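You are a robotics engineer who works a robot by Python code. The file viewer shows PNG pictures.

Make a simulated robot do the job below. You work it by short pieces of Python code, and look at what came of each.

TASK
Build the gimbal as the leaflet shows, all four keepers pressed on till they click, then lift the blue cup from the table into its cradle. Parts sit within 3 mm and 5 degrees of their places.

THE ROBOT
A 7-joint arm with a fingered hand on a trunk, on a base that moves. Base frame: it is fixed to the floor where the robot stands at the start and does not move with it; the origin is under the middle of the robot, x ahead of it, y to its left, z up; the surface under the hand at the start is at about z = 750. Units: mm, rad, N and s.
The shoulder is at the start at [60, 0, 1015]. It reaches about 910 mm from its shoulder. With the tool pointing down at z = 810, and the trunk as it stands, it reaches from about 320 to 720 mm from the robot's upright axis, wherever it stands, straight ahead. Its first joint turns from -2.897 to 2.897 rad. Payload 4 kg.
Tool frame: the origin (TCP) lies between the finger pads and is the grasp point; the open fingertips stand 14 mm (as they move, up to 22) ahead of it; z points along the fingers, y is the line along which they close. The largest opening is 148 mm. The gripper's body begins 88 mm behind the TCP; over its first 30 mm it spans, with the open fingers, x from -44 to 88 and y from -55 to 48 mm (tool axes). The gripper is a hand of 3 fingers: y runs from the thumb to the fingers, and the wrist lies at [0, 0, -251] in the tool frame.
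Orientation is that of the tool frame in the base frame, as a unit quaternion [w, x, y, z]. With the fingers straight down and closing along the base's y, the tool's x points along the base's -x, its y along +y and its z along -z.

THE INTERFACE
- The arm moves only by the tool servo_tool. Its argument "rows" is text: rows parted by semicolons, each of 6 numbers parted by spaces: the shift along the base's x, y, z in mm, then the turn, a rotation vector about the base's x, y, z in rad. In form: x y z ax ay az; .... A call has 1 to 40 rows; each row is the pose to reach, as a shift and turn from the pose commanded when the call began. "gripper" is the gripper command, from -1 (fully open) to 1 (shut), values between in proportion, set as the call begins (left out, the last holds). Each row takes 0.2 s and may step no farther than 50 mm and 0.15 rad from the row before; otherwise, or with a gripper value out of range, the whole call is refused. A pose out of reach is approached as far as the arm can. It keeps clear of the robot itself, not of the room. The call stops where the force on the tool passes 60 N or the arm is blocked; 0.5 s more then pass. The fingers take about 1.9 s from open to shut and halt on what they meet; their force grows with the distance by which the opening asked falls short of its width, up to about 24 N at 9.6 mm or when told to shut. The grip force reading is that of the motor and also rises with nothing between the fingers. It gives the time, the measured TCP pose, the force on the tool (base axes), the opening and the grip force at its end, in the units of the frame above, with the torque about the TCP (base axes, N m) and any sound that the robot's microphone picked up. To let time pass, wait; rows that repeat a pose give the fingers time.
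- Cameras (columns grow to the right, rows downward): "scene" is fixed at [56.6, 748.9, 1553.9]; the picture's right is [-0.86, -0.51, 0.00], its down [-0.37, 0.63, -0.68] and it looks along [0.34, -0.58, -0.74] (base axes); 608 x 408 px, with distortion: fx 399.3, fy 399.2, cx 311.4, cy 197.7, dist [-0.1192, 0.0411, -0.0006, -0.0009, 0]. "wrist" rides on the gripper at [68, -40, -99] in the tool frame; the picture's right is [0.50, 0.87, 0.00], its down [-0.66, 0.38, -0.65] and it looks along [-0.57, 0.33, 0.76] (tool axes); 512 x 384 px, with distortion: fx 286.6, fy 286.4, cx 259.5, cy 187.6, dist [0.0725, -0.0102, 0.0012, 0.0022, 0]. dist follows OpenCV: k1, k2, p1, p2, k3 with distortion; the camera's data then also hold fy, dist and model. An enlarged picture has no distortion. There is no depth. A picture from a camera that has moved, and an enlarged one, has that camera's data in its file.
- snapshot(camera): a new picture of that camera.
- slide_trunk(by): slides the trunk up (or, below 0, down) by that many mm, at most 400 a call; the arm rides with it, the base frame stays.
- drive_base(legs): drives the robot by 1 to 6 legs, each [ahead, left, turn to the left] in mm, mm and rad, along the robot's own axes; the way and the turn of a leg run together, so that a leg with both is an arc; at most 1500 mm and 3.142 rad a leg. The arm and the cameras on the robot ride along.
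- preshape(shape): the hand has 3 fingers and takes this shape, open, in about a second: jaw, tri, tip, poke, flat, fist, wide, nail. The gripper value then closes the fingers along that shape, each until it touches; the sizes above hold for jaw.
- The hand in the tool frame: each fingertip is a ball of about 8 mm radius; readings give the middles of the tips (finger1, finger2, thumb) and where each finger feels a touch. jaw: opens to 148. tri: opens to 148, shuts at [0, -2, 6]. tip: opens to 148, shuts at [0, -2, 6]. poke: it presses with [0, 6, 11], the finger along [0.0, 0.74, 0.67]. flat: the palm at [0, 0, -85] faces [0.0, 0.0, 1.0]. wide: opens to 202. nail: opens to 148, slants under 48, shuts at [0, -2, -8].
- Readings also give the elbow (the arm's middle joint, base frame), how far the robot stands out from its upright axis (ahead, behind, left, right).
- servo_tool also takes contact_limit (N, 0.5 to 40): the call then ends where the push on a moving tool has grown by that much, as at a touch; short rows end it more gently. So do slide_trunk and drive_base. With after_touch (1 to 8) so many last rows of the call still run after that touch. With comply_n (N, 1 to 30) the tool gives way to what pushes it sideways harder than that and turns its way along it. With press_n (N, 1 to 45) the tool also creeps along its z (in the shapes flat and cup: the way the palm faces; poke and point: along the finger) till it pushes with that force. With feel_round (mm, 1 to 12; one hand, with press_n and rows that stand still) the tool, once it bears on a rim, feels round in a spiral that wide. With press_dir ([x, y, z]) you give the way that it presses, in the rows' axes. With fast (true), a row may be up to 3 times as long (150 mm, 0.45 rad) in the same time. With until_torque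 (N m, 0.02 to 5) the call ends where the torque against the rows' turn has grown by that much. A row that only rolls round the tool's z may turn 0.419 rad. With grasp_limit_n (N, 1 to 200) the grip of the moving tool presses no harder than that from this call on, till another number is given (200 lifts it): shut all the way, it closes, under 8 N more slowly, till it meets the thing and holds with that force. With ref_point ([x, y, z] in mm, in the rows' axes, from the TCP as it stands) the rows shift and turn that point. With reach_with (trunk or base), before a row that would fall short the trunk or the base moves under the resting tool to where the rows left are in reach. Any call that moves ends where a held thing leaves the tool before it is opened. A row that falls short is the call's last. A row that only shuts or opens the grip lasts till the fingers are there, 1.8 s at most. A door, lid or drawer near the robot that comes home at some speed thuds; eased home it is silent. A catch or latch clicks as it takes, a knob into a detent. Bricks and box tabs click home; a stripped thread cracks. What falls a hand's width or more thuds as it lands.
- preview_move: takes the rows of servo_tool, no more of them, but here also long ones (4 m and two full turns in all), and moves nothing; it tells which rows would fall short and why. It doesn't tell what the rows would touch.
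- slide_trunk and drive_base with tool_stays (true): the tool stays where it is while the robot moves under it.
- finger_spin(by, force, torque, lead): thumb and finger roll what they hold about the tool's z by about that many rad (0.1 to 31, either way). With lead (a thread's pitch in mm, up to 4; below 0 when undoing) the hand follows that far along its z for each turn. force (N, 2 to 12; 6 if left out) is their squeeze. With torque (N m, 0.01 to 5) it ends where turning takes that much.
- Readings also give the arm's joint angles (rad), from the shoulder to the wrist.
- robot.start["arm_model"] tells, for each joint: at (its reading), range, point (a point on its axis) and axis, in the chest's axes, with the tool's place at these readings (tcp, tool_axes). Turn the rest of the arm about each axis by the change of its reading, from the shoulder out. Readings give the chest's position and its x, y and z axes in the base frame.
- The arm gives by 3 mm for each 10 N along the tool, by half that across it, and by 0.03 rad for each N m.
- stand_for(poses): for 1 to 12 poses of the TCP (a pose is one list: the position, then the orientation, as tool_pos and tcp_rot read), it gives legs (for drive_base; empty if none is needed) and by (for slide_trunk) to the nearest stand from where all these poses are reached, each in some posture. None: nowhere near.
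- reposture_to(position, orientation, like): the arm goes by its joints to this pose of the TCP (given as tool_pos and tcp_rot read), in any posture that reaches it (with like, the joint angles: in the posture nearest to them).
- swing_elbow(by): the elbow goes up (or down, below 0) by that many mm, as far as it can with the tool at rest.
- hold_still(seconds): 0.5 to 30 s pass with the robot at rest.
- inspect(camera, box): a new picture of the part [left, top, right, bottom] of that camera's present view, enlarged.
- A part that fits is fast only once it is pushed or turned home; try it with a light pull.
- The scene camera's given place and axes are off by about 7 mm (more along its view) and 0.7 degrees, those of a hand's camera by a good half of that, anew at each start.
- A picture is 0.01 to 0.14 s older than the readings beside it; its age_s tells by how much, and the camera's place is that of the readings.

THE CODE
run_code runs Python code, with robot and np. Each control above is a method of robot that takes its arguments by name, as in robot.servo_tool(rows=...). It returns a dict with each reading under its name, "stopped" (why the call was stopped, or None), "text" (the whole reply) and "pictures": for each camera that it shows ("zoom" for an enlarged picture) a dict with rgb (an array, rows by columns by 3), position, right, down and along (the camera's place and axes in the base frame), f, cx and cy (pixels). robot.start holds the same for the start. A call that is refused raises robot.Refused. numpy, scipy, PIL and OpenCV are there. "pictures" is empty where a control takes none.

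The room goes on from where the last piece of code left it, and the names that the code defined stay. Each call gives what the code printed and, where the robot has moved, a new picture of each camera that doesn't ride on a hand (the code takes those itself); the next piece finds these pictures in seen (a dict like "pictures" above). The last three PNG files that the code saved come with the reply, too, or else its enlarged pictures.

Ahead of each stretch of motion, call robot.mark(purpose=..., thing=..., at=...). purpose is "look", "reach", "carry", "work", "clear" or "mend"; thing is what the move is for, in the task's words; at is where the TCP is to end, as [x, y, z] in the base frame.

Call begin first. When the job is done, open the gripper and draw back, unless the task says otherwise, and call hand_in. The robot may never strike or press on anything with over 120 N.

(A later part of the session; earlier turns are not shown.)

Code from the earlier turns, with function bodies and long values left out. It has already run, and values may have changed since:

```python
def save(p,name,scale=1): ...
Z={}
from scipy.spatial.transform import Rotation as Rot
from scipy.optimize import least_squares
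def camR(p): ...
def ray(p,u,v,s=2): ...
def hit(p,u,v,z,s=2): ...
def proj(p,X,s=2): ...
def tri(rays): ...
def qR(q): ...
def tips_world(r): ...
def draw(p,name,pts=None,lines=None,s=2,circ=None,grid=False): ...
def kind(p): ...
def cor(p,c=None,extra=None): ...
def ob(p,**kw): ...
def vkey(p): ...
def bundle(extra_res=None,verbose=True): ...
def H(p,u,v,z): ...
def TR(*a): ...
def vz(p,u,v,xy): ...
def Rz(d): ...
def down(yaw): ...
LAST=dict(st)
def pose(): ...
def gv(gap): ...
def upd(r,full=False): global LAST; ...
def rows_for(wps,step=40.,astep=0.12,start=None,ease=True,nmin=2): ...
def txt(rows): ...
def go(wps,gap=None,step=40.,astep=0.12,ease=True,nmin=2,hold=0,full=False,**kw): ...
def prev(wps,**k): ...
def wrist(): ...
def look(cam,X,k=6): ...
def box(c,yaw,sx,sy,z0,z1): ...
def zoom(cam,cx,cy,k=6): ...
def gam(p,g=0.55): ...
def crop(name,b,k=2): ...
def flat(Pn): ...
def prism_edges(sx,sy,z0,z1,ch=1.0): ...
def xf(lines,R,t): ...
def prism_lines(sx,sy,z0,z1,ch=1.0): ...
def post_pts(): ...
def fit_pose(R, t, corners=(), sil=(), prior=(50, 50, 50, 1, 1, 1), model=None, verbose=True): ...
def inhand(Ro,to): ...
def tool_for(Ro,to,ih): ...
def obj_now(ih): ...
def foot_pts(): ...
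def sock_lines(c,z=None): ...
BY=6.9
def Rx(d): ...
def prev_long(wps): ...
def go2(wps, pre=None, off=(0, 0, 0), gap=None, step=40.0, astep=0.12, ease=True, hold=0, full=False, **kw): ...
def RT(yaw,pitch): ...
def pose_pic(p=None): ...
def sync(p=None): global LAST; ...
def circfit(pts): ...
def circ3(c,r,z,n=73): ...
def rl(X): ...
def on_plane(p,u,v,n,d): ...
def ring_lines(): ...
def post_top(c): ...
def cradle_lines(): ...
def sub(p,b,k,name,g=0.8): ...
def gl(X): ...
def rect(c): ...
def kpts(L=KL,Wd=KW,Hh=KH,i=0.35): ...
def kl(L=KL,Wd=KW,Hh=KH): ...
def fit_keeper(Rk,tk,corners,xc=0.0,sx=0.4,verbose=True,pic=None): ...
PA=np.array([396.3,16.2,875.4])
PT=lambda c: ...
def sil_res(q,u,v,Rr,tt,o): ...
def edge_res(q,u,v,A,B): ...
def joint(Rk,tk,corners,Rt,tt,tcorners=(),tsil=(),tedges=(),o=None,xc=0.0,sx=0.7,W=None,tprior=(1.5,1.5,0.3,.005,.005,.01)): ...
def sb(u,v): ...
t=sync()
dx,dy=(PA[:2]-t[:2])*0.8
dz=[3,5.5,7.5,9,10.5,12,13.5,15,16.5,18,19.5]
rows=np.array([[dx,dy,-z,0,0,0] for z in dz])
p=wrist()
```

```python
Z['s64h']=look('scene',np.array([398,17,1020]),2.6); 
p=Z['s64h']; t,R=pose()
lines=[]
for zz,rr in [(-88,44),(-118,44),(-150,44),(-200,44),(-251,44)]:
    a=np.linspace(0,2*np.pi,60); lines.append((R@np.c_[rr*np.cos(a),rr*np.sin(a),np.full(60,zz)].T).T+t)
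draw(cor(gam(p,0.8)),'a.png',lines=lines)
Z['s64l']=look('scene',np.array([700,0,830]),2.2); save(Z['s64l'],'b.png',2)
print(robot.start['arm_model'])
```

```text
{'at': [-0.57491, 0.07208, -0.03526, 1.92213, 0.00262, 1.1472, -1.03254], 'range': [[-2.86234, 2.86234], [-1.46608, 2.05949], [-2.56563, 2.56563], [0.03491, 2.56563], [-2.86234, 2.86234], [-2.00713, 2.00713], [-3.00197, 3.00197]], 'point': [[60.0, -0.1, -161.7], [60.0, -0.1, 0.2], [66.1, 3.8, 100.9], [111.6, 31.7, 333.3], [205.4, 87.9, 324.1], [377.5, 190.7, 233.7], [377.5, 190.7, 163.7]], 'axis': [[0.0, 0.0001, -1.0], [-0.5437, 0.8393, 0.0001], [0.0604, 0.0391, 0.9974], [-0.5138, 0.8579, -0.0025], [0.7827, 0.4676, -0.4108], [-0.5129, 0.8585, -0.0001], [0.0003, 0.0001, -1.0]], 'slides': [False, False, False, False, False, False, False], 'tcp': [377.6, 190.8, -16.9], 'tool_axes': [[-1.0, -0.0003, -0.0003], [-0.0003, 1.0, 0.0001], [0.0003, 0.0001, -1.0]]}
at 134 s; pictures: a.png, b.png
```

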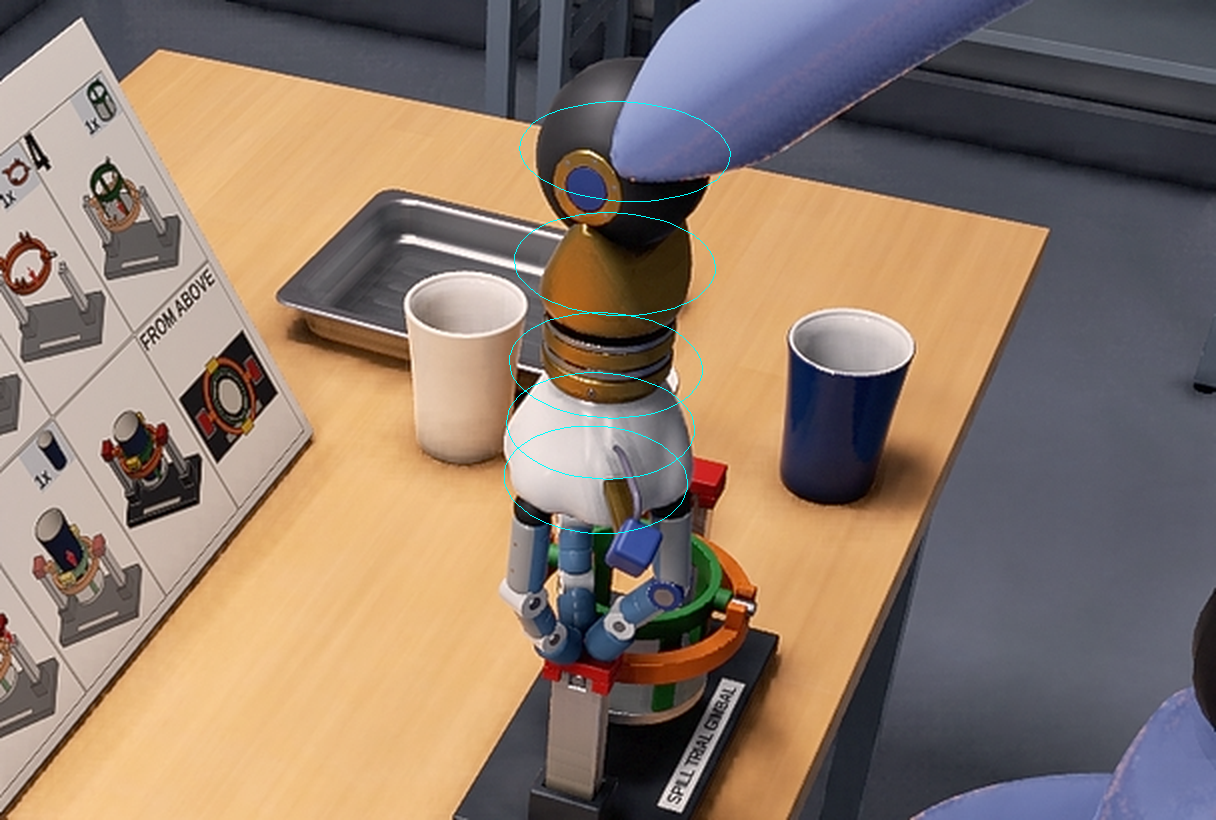

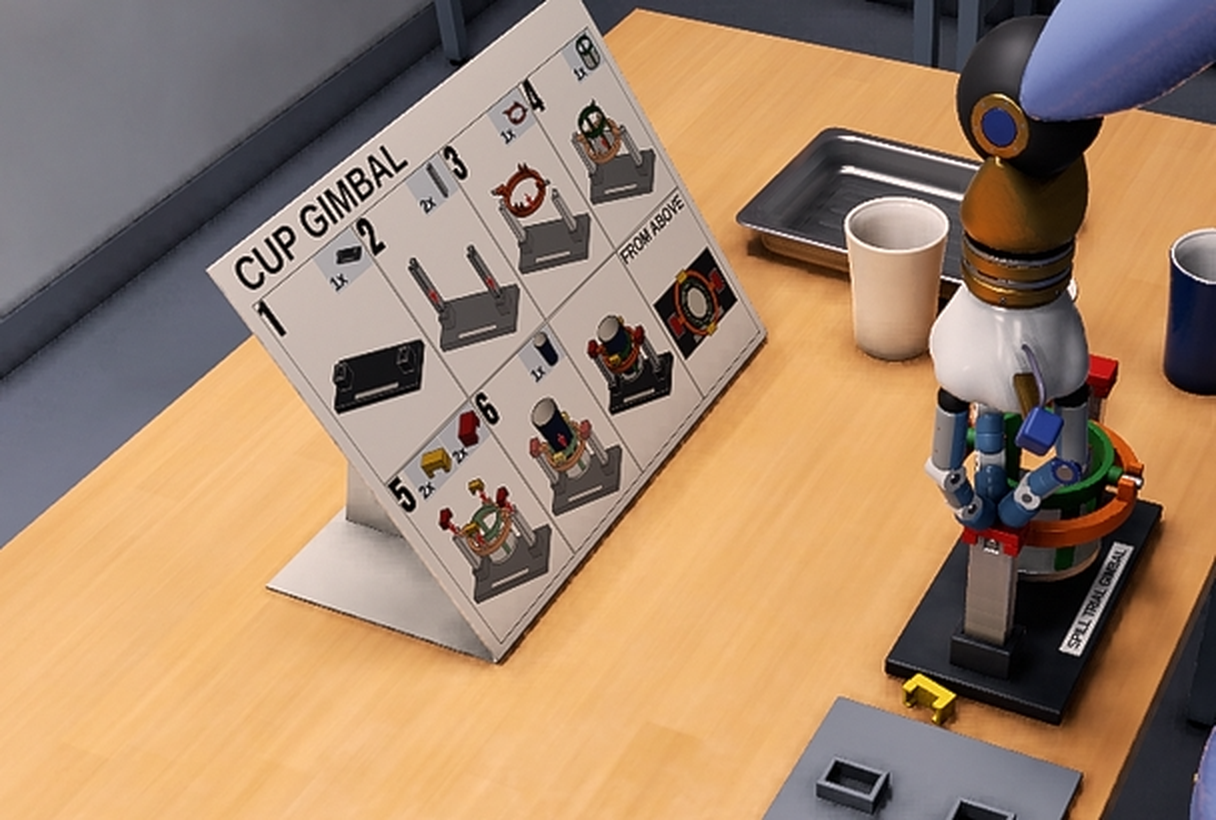

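```python
p=Z['s64l']
A=H(p,498,660,750); B=H(p,766,338,750); print('leaflet bottom',A,B)
# top-left corner lies in the vertical plane through A perpendicular to AB
o,d=ray(cor(p),207,269); n=(B-A)/np.linalg.norm(B-A); s=(A-o)@n/(d@n); print('top',o+s*d)
# keeper 1 from the wrist zoom
p=Z['w63y']
pts=[(243,207),(552,610),(658,515),(352,92),(772,420),(712,327),(604,430),(530,78),(430,183)]
for u,v in pts: print((u,v),H(p,u,v,765.5))
print('plate edge',H(p,0,320,763.5),H(p,680,768,763.5),'mat edge',H(p,745,0,757),H(p,1024,207,757))
# finger joints from the wrist picture (joint discs, half-width 11 off the finger's plane)
w=wrist(); c=cor(w); t,R=pose_pic(w)
def infinger(u,v,az,off):
    o,d=ray(c,u,v); o=R.T@(o-t); d=R.T@d
    e=np.array([np.cos(np.radians(az)),np.sin(np.radians(az)),0]); nn=np.array([-e[1],e[0],0])
    sg=np.sign(o@nn); s=(sg*off-o@nn)/(d@nn); X=o+s*d; return X@e,X[2]
print('thumb',infinger(297,341,-90,12),infinger(456,304,-90,11))
print('f1',infinger(776,349,30,12),infinger(635,282,30,11))
```

```text
leaflet bottom [686.8  173.06 750.  ] [ 735.93 -240.07  750.  ]
top [ 837.35  190.96 1010.89]
(243, 207) [396.25  57.17 765.5 ]
(552, 610) [426.81  51.97 765.5 ]
(658, 515) [428.15  59.93 765.5 ]
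(352, 92) [397.43  65.38 765.5 ]
(772, 420) [429.85  67.93 765.5 ]
(712, 327) [423.15  69.31 765.5 ]
(604, 430) [421.99  61.36 765.5 ]
(530, 78) [405.21  72.07 765.5 ]
(430, 183) [404.25  64.7  765.5 ]
plate edge [388.83  43.62 763.5 ] [441.16  49.76 763.5 ] mat edge [414.67  82.38 757.  ] [436.35  85.1  757.  ]
thumb (np.float64(42.74716670976456), np.float64(-40.07643573632056)) (np.float64(22.192889137119753), np.float64(-15.020568302206328))
f1 (np.float64(41.27086028631364), np.float64(-40.8819859521928)) (np.float64(26.646508546270923), np.float64(-11.594294630597403))
at 134 s; pictures: none, as the robot has not moved
```

```python
def lean(beta,lam,yaw):
    b=np.radians(beta); return Rot.from_rotvec(np.radians(lam)*np.array([-np.sin(b),np.cos(b),0])).as_matrix()@down(yaw)
def mid(r,z=6.): return np.array([-0.433*r,-0.25*r,z])
def az(a): return np.array([np.cos(np.radians(a)),np.sin(np.radians(a)),0.])
Y1=np.array([413.5,62.5,765.5])
Rd=lean(80,15,-70)
Xc=Y1-2*az(80)+[0,0,11]
Td=Xc-Rd@mid(13)
print(Td)
sync()
pre=Td-Rd[:,2]*22
wps=[(np.array([400,30,918.]),lean(80,3,-81)),(np.array([410,78,895.]),lean(80,10,-75)),(Td-Rd[:,2]*60,Rd),(pre,Rd)]
prev(wps,step=35)
# check the later poses too
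Rp=lean(-83.1,62,-53.1); Tp=np.array([550,80,762.])-Rp@mid(33)
Rq=lean(6.9,28,-143.1); Tq=np.array([465.8,-63,885.])-Rq@mid(28.6)
prev_long([(pre,Rd),(Td+[137,18,0],lean(96.9,5,-53.1)),(Tp,Rp),(Tp+[0,0,120],lean(-83.1,30,-70)),(Tq+[20,0,30],Rq),(Tq,Rq)])
```

```text
[414.51  68.24 780.61]
every row is in reach
fingertips at the last pose, as now bent (base frame): [[417.0, 80.0, 793.0], [422.0, 66.0, 796.0], [406.0, 68.0, 796.0]]
every row is in reach
fingertips at the last pose, as now bent (base frame): [[486.0, -62.0, 873.0], [475.0, -71.0, 879.0], [473.0, -54.0, 880.0]]
at 134 s; pictures: scene
```

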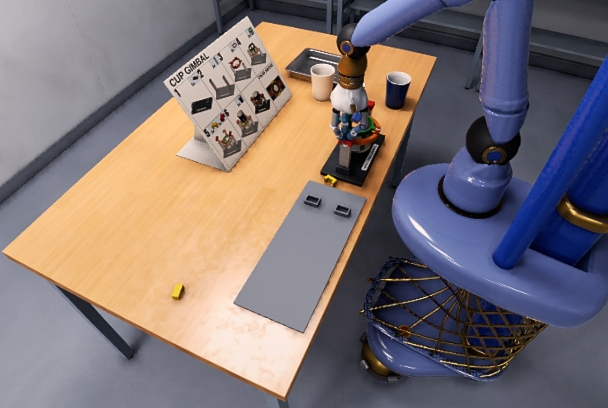

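```python
robot.mark(purpose='reach',thing='first yellow keeper (lying on its side)',at=[float(x) for x in Td])
t=sync()
wps=[(t+[0,1,10],None),(np.array([402,40,920.]),lean(80,4,-80)),(np.array([411,80,893.]),lean(80,10,-75)),(Td-Rd[:,2]*60,Rd),(Td-Rd[:,2]*16,Rd)]
go(wps,gap=10,step=28)
print(LAST['fingertips'])
w=wrist(); t,R=pose_pic(w); tips=np.array(LAST['fingertips'])@R.T+t; print(tips)
Z['w66']=look('wrist',np.array([413.5,62.5,770]),2.2)
ky=lambda: box((0,0),0,31.5,16,-16,0)
Rk1=np.c_[az(-10),np.cross(-az(80),az(-10)),-az(80)]; tk1=np.array([413.5,62.5,757.5])-8*az(80)
draw(cor(gam(Z['w66'],0.85)),'a.png',lines=xf(ky(),Rk1,tk1),circ=[(x,10) for x in tips])
```

```text
t 136.2 pos [413.6  70.2 796.1] rpy [ -7.77 -13.08 -69.47] F [-0.4, 0.1, 0.0] M [-0.01, 0.01, 0.01] gap 9.9 grip 0.0 stop None {"joints allow a turn about the tool's z of": [4.014, -4.014]}
[[11.9, 7.4, 5.5], [-11.4, 6.6, 6.1], [-0.4, -13.2, 6.3]]
[[418.42  82.73 786.35]
 [425.6   61.07 791.16]
 [403.25  64.73 791.08]]
at 136 s; pictures: scene, a.png
```

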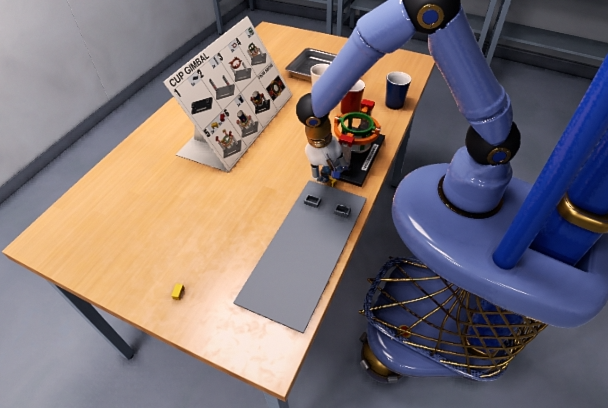

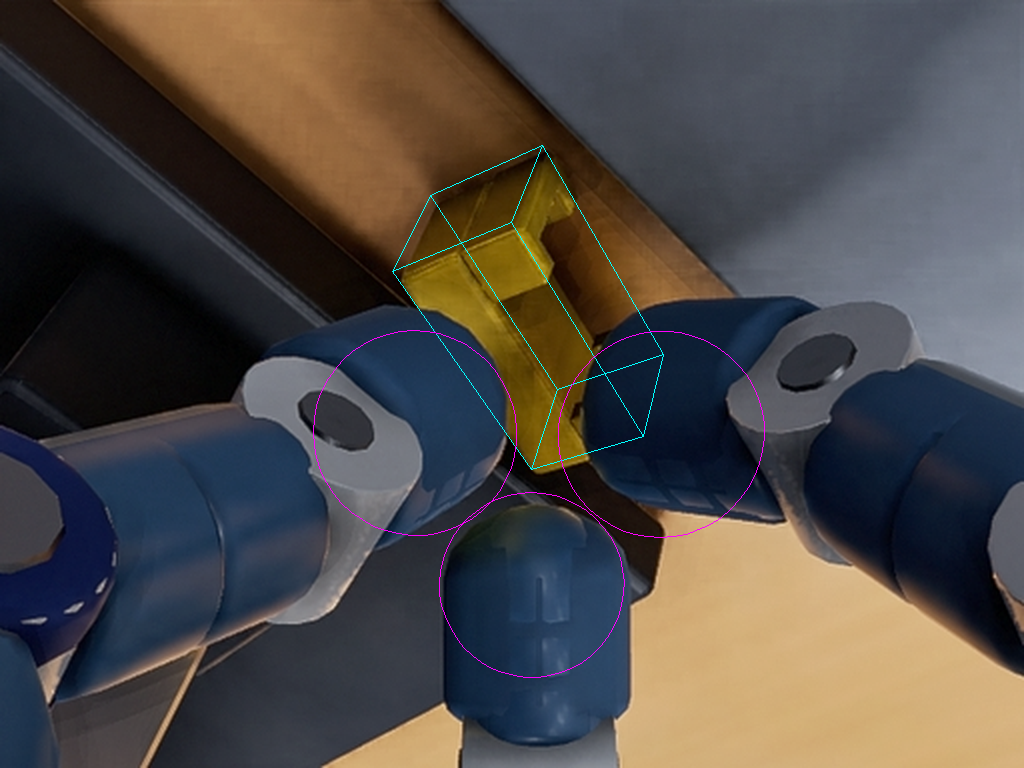

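```python
rows=np.array([[-0.7,-1.2,-5,0,0,0],[-1.1,-2.0,-9,0,0,0],[-1.1,-2.0,-12,0,0,0],[-1.1,-2.0,-14,0,0,0],[-1.1,-2.0,-16,0,0,0],[-1.1,-2.0,-18,0,0,0],[-1.1,-2.0,-20,0,0,0]])
r=upd(robot.servo_tool(rows=txt(rows),contact_limit=3),True)
w=wrist(); t,R=pose_pic(w); tips=np.array(LAST['fingertips'])@R.T+t; print(tips)
Z['w67']=look('wrist',np.array([413.5,62.5,770]),2.2)
draw(cor(gam(Z['w67'],0.8)),'a.png',lines=xf(ky(),Rk1,tk1))
```

```text
t: 137.9
tool_pos: [413.3, 69.7, 781.0]
tcp_rot: [0.055, 0.571, 0.81, -0.12]
contact_force: [0.5, -0.2, 1.3]
moment: [-0.01, -0.01, 0.0]
finger_gap: 10.1
finger_force: 0.1
shape: jaw
fingertips: [[11.9, 7.4, 5.5], [-11.9, 5.7, 5.5], [-0.4, -13.2, 6.3]]
touch: [-, [-8.1, 9.8, 15.3], [5.2, -14.4, 15.3]]
joint angles: [-0.49, 0.531, -0.162, 2.107, -0.243, 0.658, 0.204]
elbow: [242.6, 91.4, 1287.7]
joints allow a turn about the tool's z of: [4.014, -4.014]
trunk travel left (down, up): [-450.0, 140.0]
robot x, y, heading: [-0.7, 0.2, 0.0]
stands out: [484.0, 285.0, 328.0, 261.0]
chest position: [0.5, -0.6, 1014.6]
chest axes: [[1.0, 0.0, 0.0], [0.0, 1.0, -0.0001], [0.0, 0.0001, 1.0]]
stopped in row 6: the force on the tool changed by as much as was asked; the commanded pose now lies on the row's line, as far along as the tool got
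[[416.92  81.88 772.02]
 [423.47  59.65 777.68]
 [401.76  63.88 776.77]]
at 138 s; pictures: scene, a.png
```

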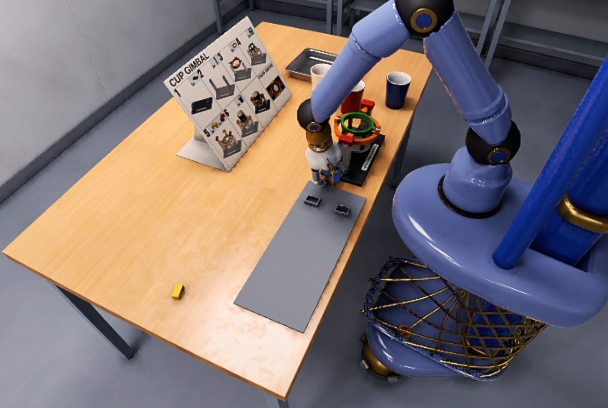

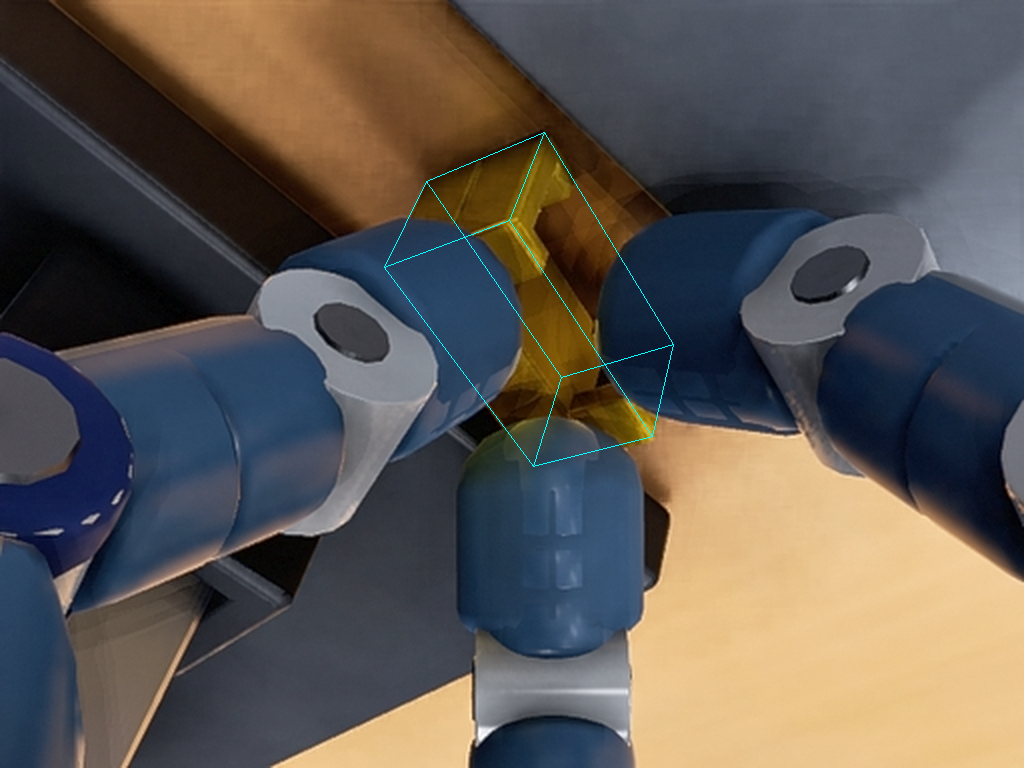

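```python
t,R=pose()
Ty=t+137*az(8)
robot.mark(purpose='work',thing='first yellow keeper: slide it out of the gap',at=[float(x) for x in Ty])
s=np.array([0,0,3,9,19,32,47,62,77,92,106,118,127,133,136,137.])
rows=np.array([np.r_[x*az(8),0,0,np.radians(17)*x/137] for x in s])
r=upd(robot.servo_tool(rows=txt(rows),press_n=4.5,press_dir=[0,0,-1]),True)
w=wrist(); t,R=pose_pic(w); tips=np.array(LAST['fingertips'])@R.T+t; print(tips)
Z['w68']=look('wrist',tips[1:].mean(0)-[0,0,8],2.2); save(gam(Z['w68'],0.8),'a.png',2)
```

```text
t: 141.6
tool_pos: [548.5, 88.9, 782.3]
tcp_rot: [0.069, 0.447, 0.885, -0.111]
contact_force: [-0.9, -0.3, 3.3]
moment: [-0.03, 0.01, 0.0]
finger_gap: 10.1
finger_force: 0.1
shape: jaw
fingertips: [[11.9, 7.4, 5.5], [-12.6, 9.2, 6.8], [-0.4, -13.2, 6.3]]
touch: [-, -, [5.2, -14.0, 15.3]]
joint angles: [-0.356, 0.761, -0.068, 1.627, -0.284, 0.831, -0.133]
elbow: [302.4, 90.2, 1232.1]
joints allow a turn about the tool's z of: [4.014, -3.316]
trunk travel left (down, up): [-450.0, 140.0]
robot x, y, heading: [-0.7, 0.2, 0.0]
stands out: [604.0, 285.0, 328.0, 261.0]
chest position: [0.4, -0.6, 1014.6]
chest axes: [[1.0, 0.0, 0.0001], [0.0, 1.0, -0.0001], [-0.0001, 0.0001, 1.0]]
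[[547.34 100.95 771.53]
 [563.36  82.7  775.47]
 [538.08  79.31 776.24]]
at 142 s; pictures: scene, a.png
```

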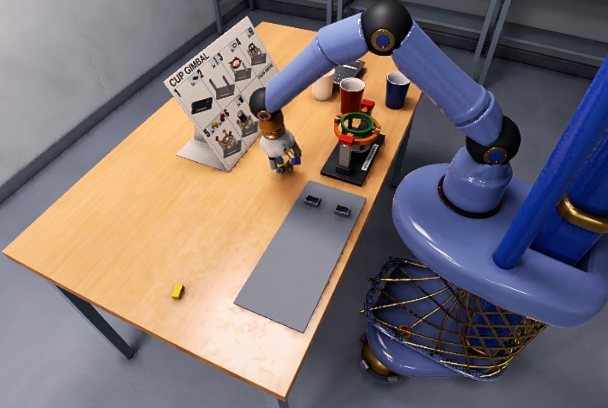

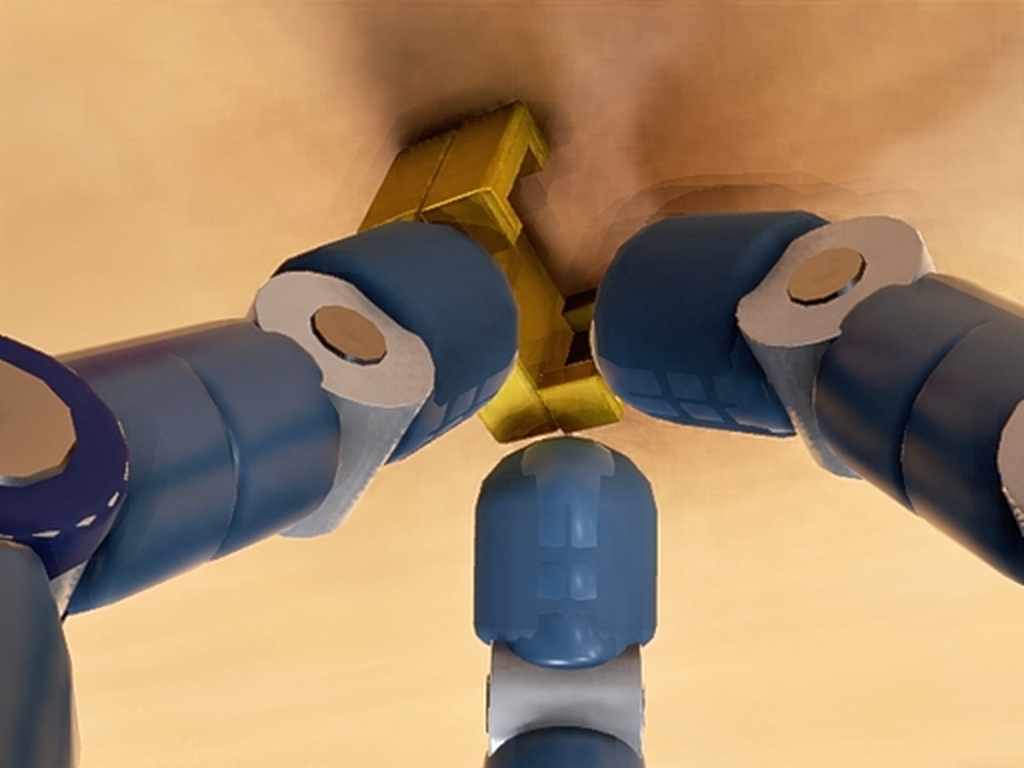

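```python
a,b=15.45,7.7
p=Z['w68']
cs=[(p,(-a,-b,-15.7),519,100),(p,(-a,b,-15.7),488,190),(p,(-a,-b,-.3),399,153),(p,(a,b,-.3),500,444),(p,(a,b,-15.7),623,418),(p,(-a,b,-8),421,213),(p,(-a,-b,-8),456,131),(p,(a,b,-8),553,428)]
def Rside(psi): return np.c_[az(psi),[0,0,1.],-az(psi+90)]
def fit_flat(cs,x0,Rf,zf,freez=True):
    def res(x):
        Rr=Rf(x[2]); tt=np.array([x[0],x[1],zf+x[3]])
        return np.r_[np.concatenate([(proj(cor(q),Rr@np.array(m,float)+tt)[0]-[u,v])/2.5 for q,m,u,v in cs]),x[3]/(2 if freez else .01)]
    s=least_squares(res,np.r_[x0,0],loss='soft_l1'); print('res',s.fun,'\nx',s.x); x=s.x
    return Rf(x[2]),np.array([x[0],x[1],zf+x[3]]),x[2]
Rk1,tk1,psi1=fit_flat(cs,[548,75,7],Rside,757.5)
print('centre',tk1+Rk1@[0,0,-8])
draw(cor(gam(p,0.8)),'a.png',lines=xf(ky(),Rk1,tk1))
```

```text
res [ 0.46  2.5  -1.59  0.13  0.51 -0.66  0.12 -0.22 -1.76 -0.53 -0.94 -0.07  1.02 -0.63  1.96  0.96  0.53] 
x [545.01  73.04   4.23   1.06]
centre [544.42  81.02 758.56]
at 142 s; pictures: a.png
```

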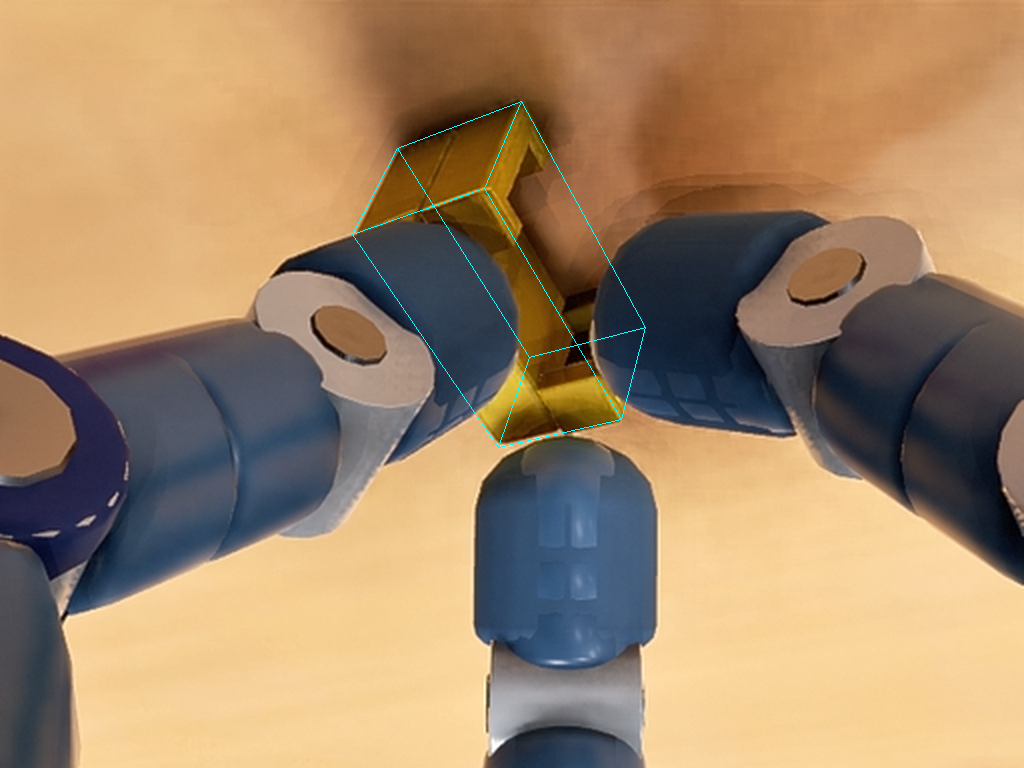

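```python
Rp=lean(psi1-90,60,psi1-60)
Mo=np.r_[(tk1+Rk1@[0,0,-4.4])[:2],761.5]
Tp=Mo-Rp@mid(34.5); print(Tp)
robot.mark(purpose='reach',thing='first yellow keeper',at=[float(x) for x in Tp])
t=sync(); R=pose()[1]
Rm=lean(psi1-90,22,psi1-60)
go([(t+[0,0,9],None),(Mo+[0,-4,42]-Rm@mid(34.5),Rm)],step=20,astep=0.125)
print(LAST['elbow'],LAST['joint angles'])
```

```text
[544.43  80.85 779.44]
t 143.7 pos [545.5  86.7 814.8] rpy [ 11.69  18.57 -53.56] F [0.2, 0.1, -0.2] M [0.0, -0.01, 0.01] gap 10.0 grip 0.1 stop None {"joints allow a turn about the tool's z of": [4.363, -3.142]}
[296.9, -50.6, 1249.9] [0.265, 0.705, 0.346, 1.695, 0.22, 0.805, -0.752]
at 144 s; pictures: scene
```

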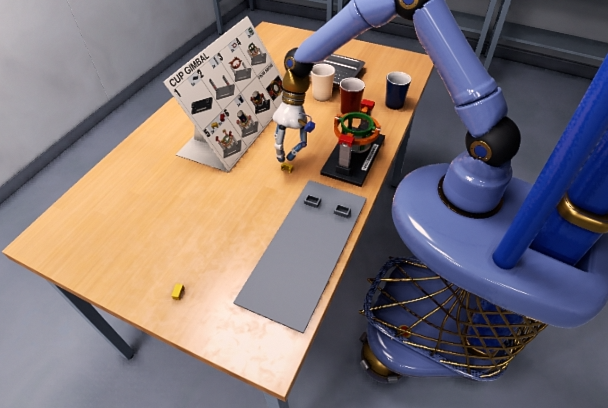

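```python
sync()
go([(Tp+[0,-7,15],Rp)],gap=54,step=20,astep=0.115)
print(LAST['elbow'],LAST['joint angles'],LAST['fingertips'])
w=wrist(); t,R=pose_pic(w); tips=np.array(LAST['fingertips'])@R.T+t; print(tips)
Z['w71']=look('wrist',tk1+Rk1@[0,0,-8]+[0,0,4],2.2)
draw(cor(gam(Z['w71'],0.8)),'a.png',lines=xf(ky(),Rk1,tk1))
Z['s71']=look('scene',tk1+[-20,-30,30],4); draw(cor(Z['s71']),'b.png',lines=xf(ky(),Rk1,tk1))
```

```text
t 145.7 pos [542.6  73.3 793.7] rpy [ 40.85  48.9  -36.46] F [-0.2, 0.4, 0.1] M [0.02, 0.0, 0.0] gap 53.2 grip 0.0 stop None {"joints allow a turn about the tool's z of": [4.538, -2.793]}
[320.3, -183.0, 1134.4] [0.681, 1.115, 0.6, 1.527, 0.49, 1.077, -1.206] [[29.7, 17.3, 6.4], [-29.9, 17.5, 6.1], [-0.4, -35.2, 5.8]]
[[539.88  95.31 820.92]
 [571.48  71.82 776.17]
 [511.31  66.64 775.93]]
at 146 s; pictures: scene, a.png, b.png
```

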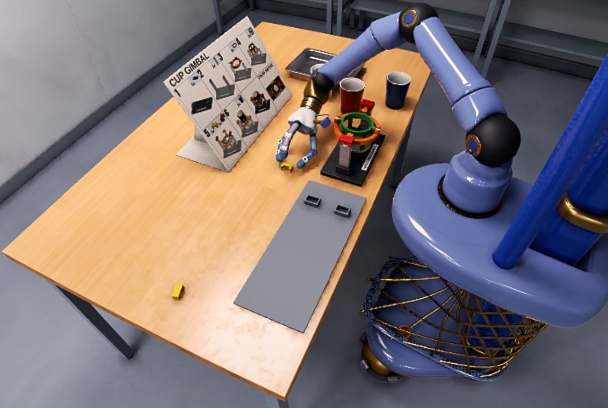

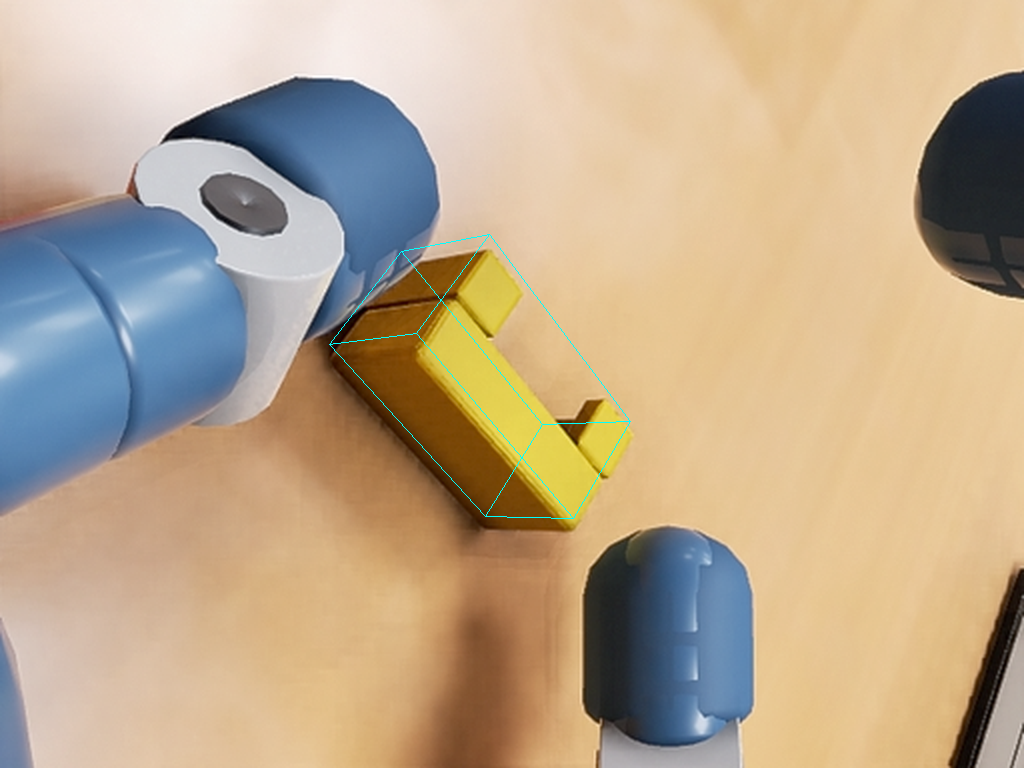

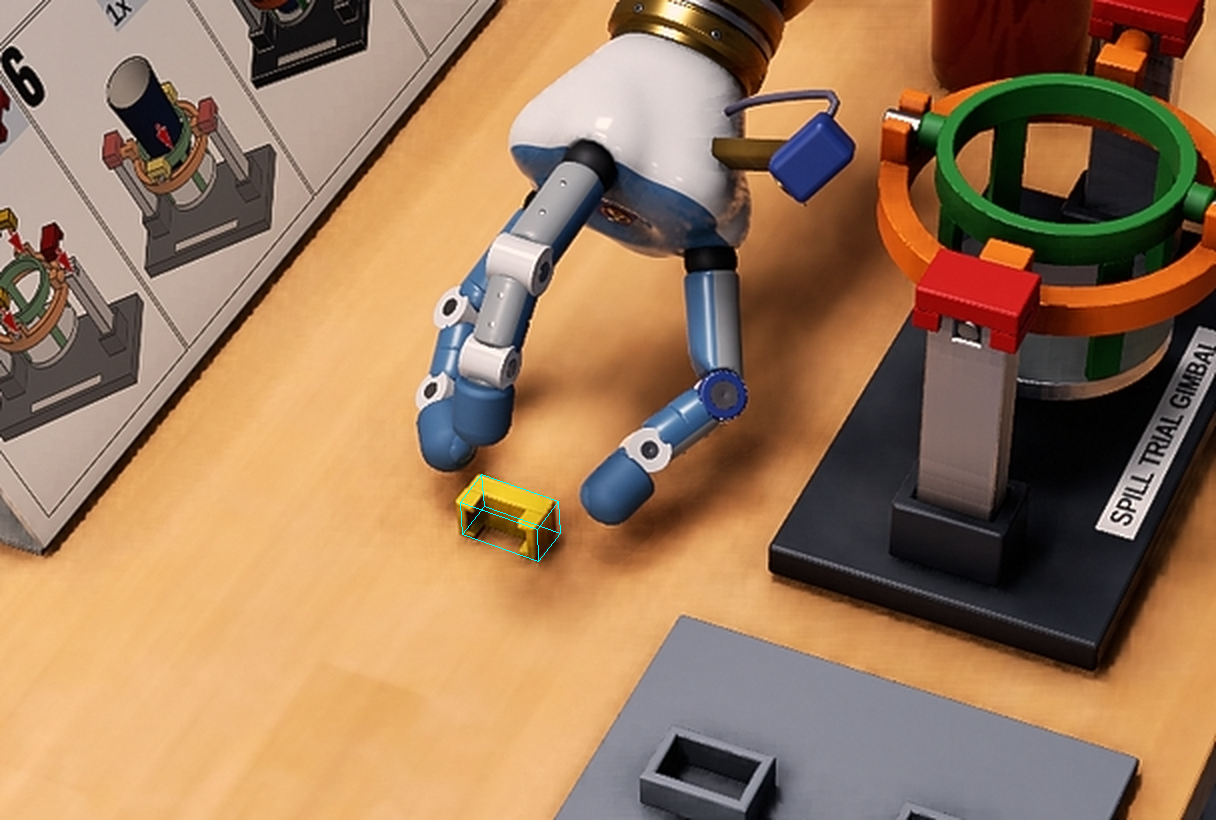

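```python
p=Z['w71']
cs=[(p,(-a,-b,-.3),329,356),(p,(-a,b,-.3),417,350),(p,(-a,b,-15.7),488,250),(p,(a,b,-.3),577,530),(p,(a,-b,-.3),484,528),(p,(a,b,-15.7),634,432)]
Rk1,tk1,psi1=fit_flat(cs,[545,73,4],Rside,757.5)
t,R=pose_pic(p); tips=np.array(LAST['fingertips'])@R.T+t; m=tips[1:].mean(0)
Mo=tk1+Rk1@[0,0,-4.6]; Mo[2]=tk1[2]-8+12.0
d=Mo-m; print(m,Mo,d, 'pair dir',np.degrees(np.arctan2(*(tips[1]-tips[2])[[1,0]])))
```

```text
res [ 0.56  0.87 -0.12 -0.47 -0.18 -0.55 -0.46  0.22  1.96 -0.26 -1.1   0.38  2.05] 
x [544.62  70.02   4.99   4.09]
[541.39  69.23 776.05] [544.22  74.6  765.59] [  2.83   5.37 -10.46] pair dir 4.912719862156913
at 146 s; pictures: none, as the robot has not moved
```

```python
rows=np.array([[1.8,3.2,-3,0,0,0],[3.2,6.2,-7,0,0,0],[3.3,6.8,-10,0,0,0],[3.3,6.8,-12,0,0,0],[3.3,6.8,-13.3,0,0,0],[3.3,6.8,-14.3,0,0,0]])
r=upd(robot.servo_tool(rows=txt(rows),contact_limit=2))
w=wrist(); t,R=pose_pic(w); tips=np.array(LAST['fingertips'])@R.T+t; print(tips)
Z['w73']=look('wrist',np.array([545,78,762.]),2.2)
draw(cor(gam(Z['w73'],0.8)),'a.png',lines=xf(ky(),Rk1,tk1))
Z['s73']=look('scene',tk1,6); save(Z['s73'],'b.png',2)
```

```text
t 147.3 pos [544.3  80.  778.3] rpy [ 40.74  48.9  -36.81] F [-0.1, -0.6, -0.1] M [-0.01, -0.02, 0.0] gap 53.2 grip 0.1 stop None {"joints allow a turn about the tool's z of": [4.538, -2.793]}
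[[543.98 103.31 805.59]
 [575.57  79.67 760.92]
 [515.39  74.55 760.67]]
at 147 s; pictures: scene, a.png, b.png
```

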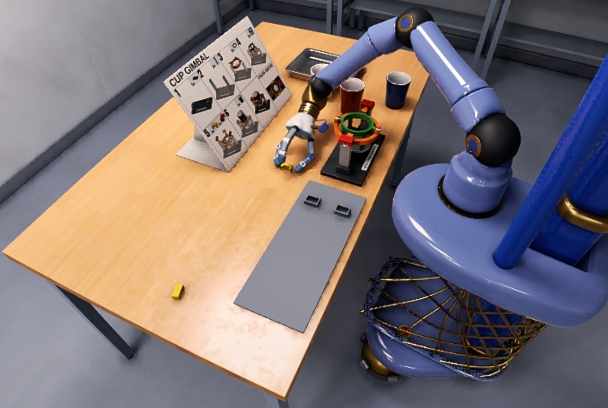

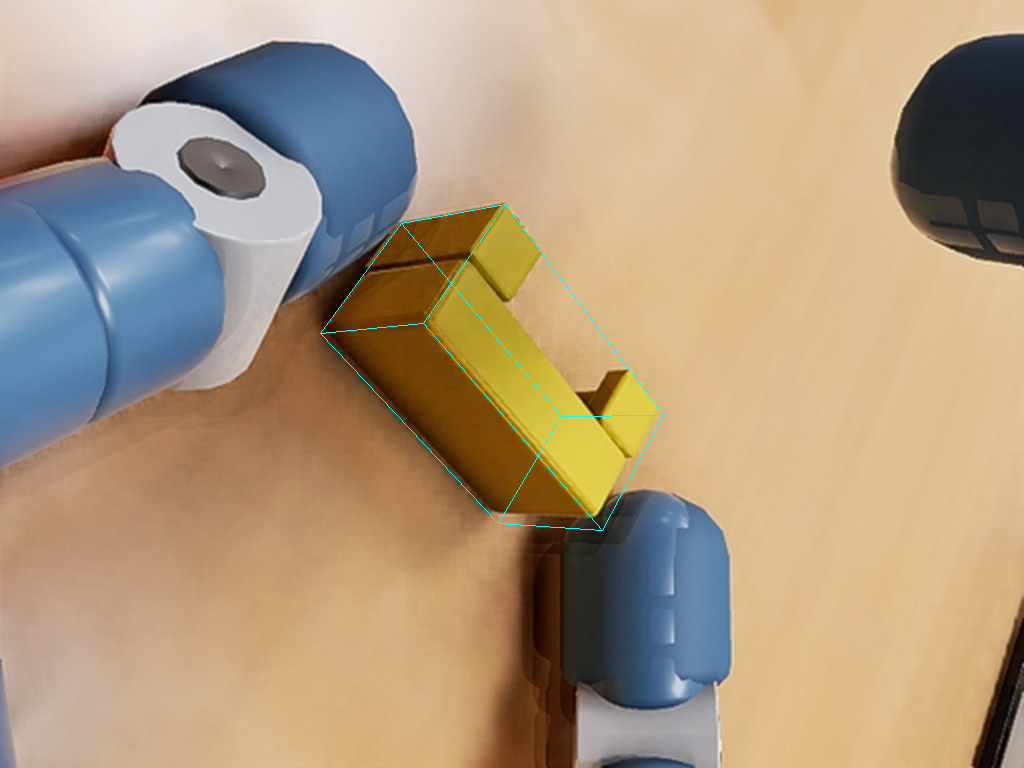

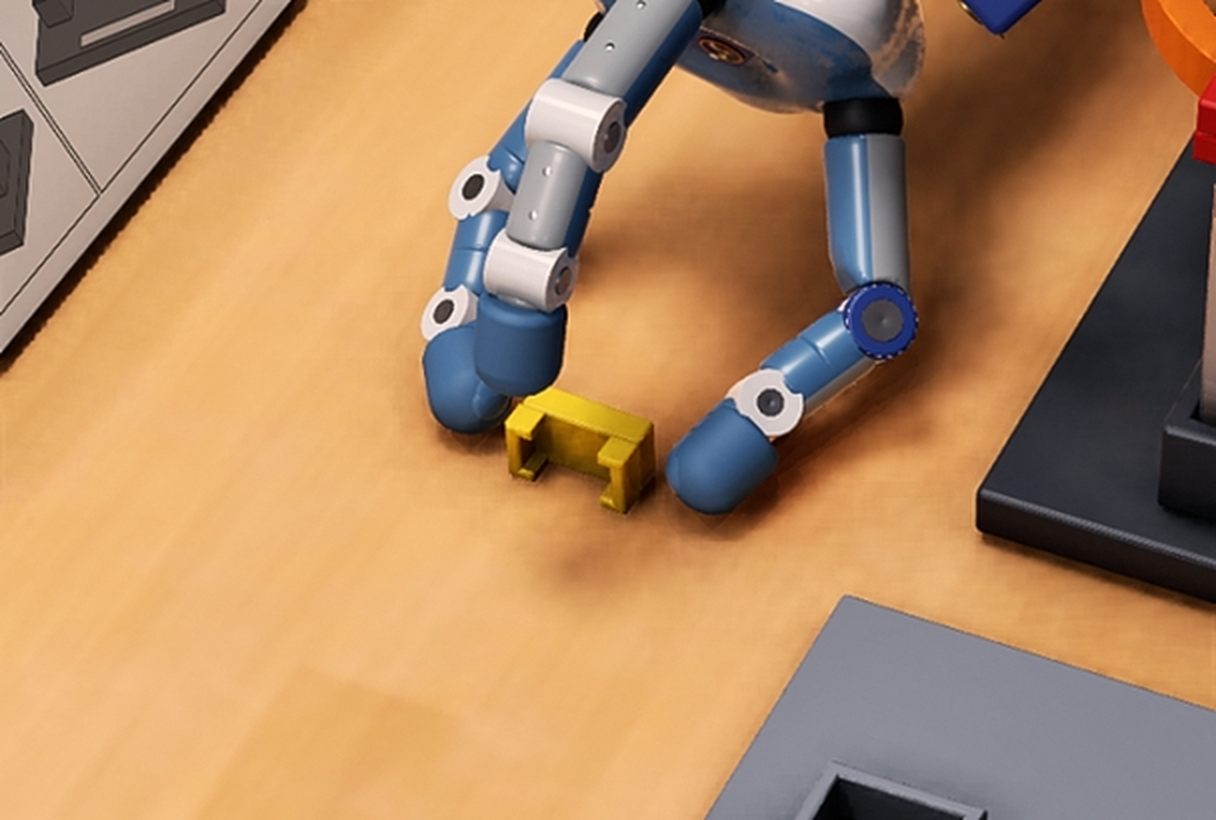

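```python
p=Z['w73']
cs=[(p,(-a,-b,-.3),324,334),(p,(-a,b,-.3),427,323),(p,(-a,b,-15.7),503,206),(p,(a,b,-.3),600,518),(p,(a,-b,-.3),496,514),(p,(a,b,-15.7),662,409),(p,(-a,-b,-15.7),402,224)]
for fz in [True,False]:
    Rk1,tk1,psi1=fit_flat(cs,[545,73,4],Rside,757.8,fz)
    t,R=pose_pic(p); tips=np.array(LAST['fingertips'])@R.T+t
    print('tips in keeper frame',(tips[1:]-tk1)@Rk1)
```

```text
res [ 0.77 -0.91 -0.75 -0.27 -0.51  0.33  0.34  0.7   2.2   0.04 -1.27 -0.14  0.02  0.2   1.63] 
x [544.75  70.71   5.95   3.25]
tips in keeper frame [[ 31.58  -0.13  -5.72]
 [-28.81  -0.39  -6.86]]
res [ 2.32 -0.83 -0.45 -0.05 -0.92  2.48 -1.99 -0.68  1.12 -1.18 -3.89  0.12  0.89  1.97  0.03] 
x [546.51  72.78   5.42   0.  ]
tips in keeper frame [[ 29.58   3.12  -4.12]
 [-30.81   2.87  -4.7 ]]
at 147 s; pictures: none, as the robot has not moved
```

```python
r=upd(robot.servo_tool(rows='0 0 0 0 0 0; 0 0 0 0 0 0; 0 0 0 0 0 0',gripper=gv(33),grasp_limit_n=6),True)
Z['w75']=look('wrist',np.array([545,78,762.]),2.2); 
draw(cor(gam(Z['w75'],0.8)),'a.png',lines=xf(ky(),Rk1,tk1))
Z['s75']=look('scene',tk1,6); save(Z['s75'],'b.png',2)
```

```text
t: 149.0
tool_pos: [544.3, 79.9, 778.4]
tcp_rot: [-0.268, 0.406, 0.764, 0.423]
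contact_force: [-0.5, -0.3, -0.9]
mean force: [0.02, 0.11, 0.09]
moment: [0.0, -0.04, -0.05]
finger_gap: 33.3
finger_force: 2.1
shape: jaw
fingertips: [[16.3, 9.0, 4.3], [-20.9, 12.0, 6.2], [-1.0, -26.1, 5.5]]
touch: [-, [-17.3, 6.7, 5.8], [-2.7, -21.0, 6.3]]
joint angles: [0.66, 1.152, 0.595, 1.504, 0.487, 1.059, -1.211]
elbow: [321.8, -178.7, 1121.8]
joints allow a turn about the tool's z of: [4.538, -2.793]
trunk travel left (down, up): [-450.0, 140.0]
robot x, y, heading: [-0.7, 0.2, 0.0]
stands out: [618.0, 285.0, 327.0, 261.0]
chest position: [0.6, -0.7, 1014.6]
chest axes: [[1.0, 0.0, -0.0001], [0.0, 1.0, 0.0], [0.0001, 0.0, 1.0]]
at 149 s; pictures: scene, a.png, b.png
```

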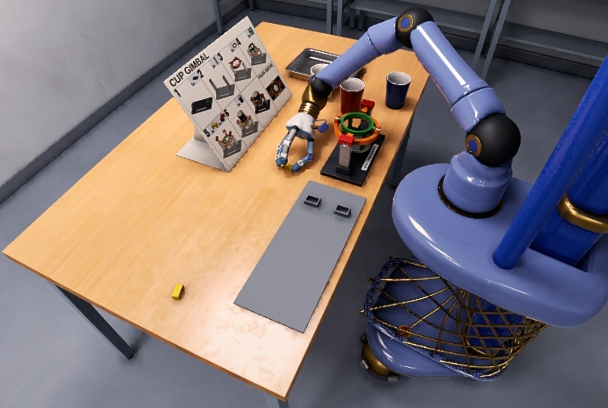

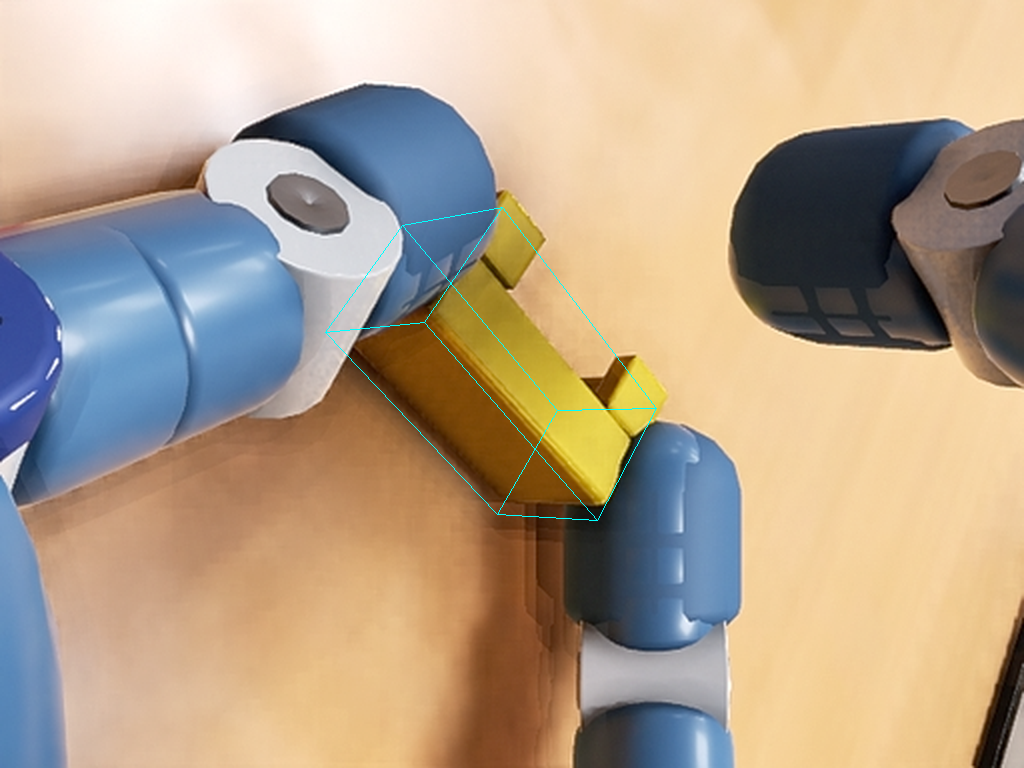

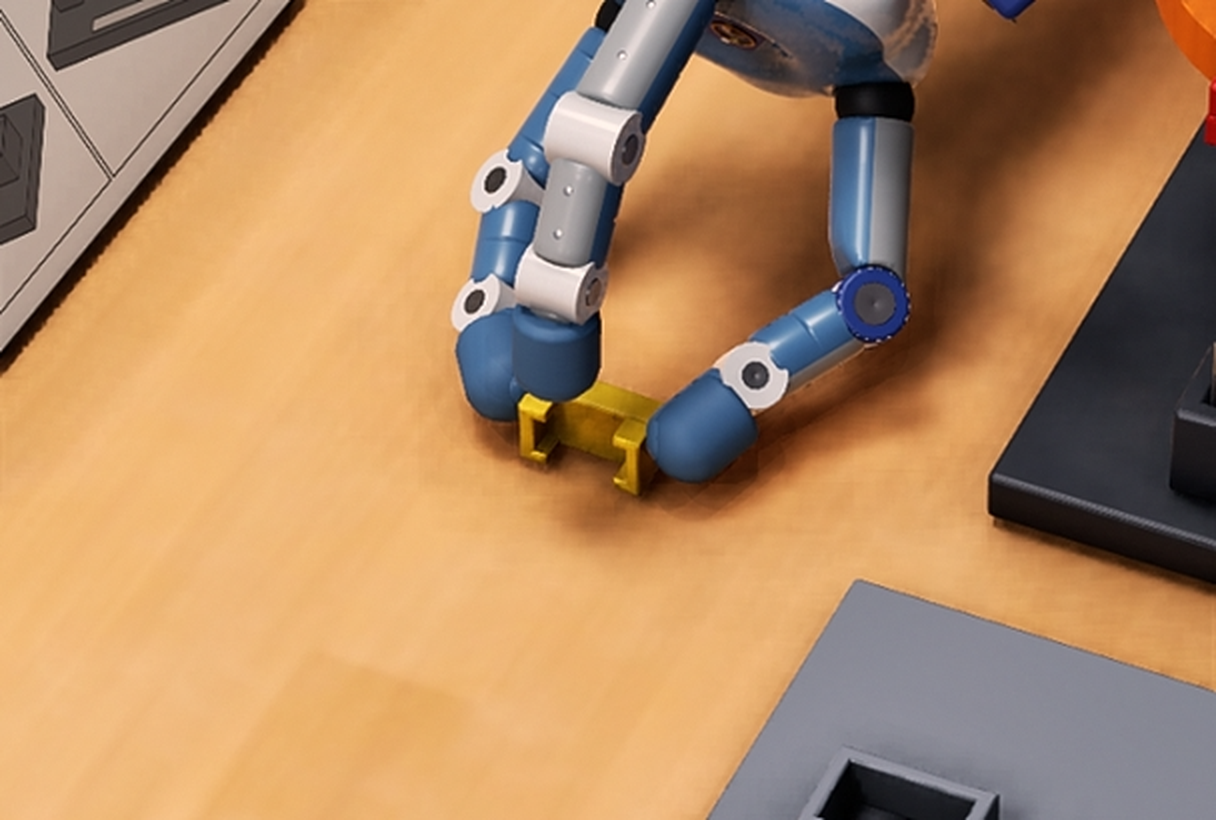

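```python
p=Z['w75']
cs=[(p,(-a,b,-15.7),508,191),(p,(a,b,-.3),606,503),(p,(a,-b,-.3),499,503),(p,(a,b,-15.7),668,394),(p,(a,b,-8),632,437),(p,(-a,b,-8),476,252)]
Rk,tk=fit_keeper(Rk1,tk1+[0,1,2],cs,xc=None,pic=p)
t,R=pose_pic(p); tch=np.array([[-17.3,6.7,5.8],[-2.7,-21.0,6.3]])@R.T+t
print((tch-tk)@Rk)
print(Rot.from_matrix(Rk).as_euler('XYZ',degrees=True))
Z['w76']=look('wrist',np.array([545,78,762.]),4); save(gam(Z['w76'],0.7),'a.png',2)
```

```text
res [ 0.18  0.54  0.34  0.54  0.53 -0.73 -4.34 -0.79  0.27  3.87 -0.26 -0.99] 
t [543.69  71.39 762.28] rpy [87.1   3.06  7.44] in tool [-15.38 -11.58   0.46]
[[ 17.02   5.04  -7.15]
 [-14.13   2.3   -8.88]]
[87.08  7.58 -2.68]
at 149 s; pictures: a.png
```

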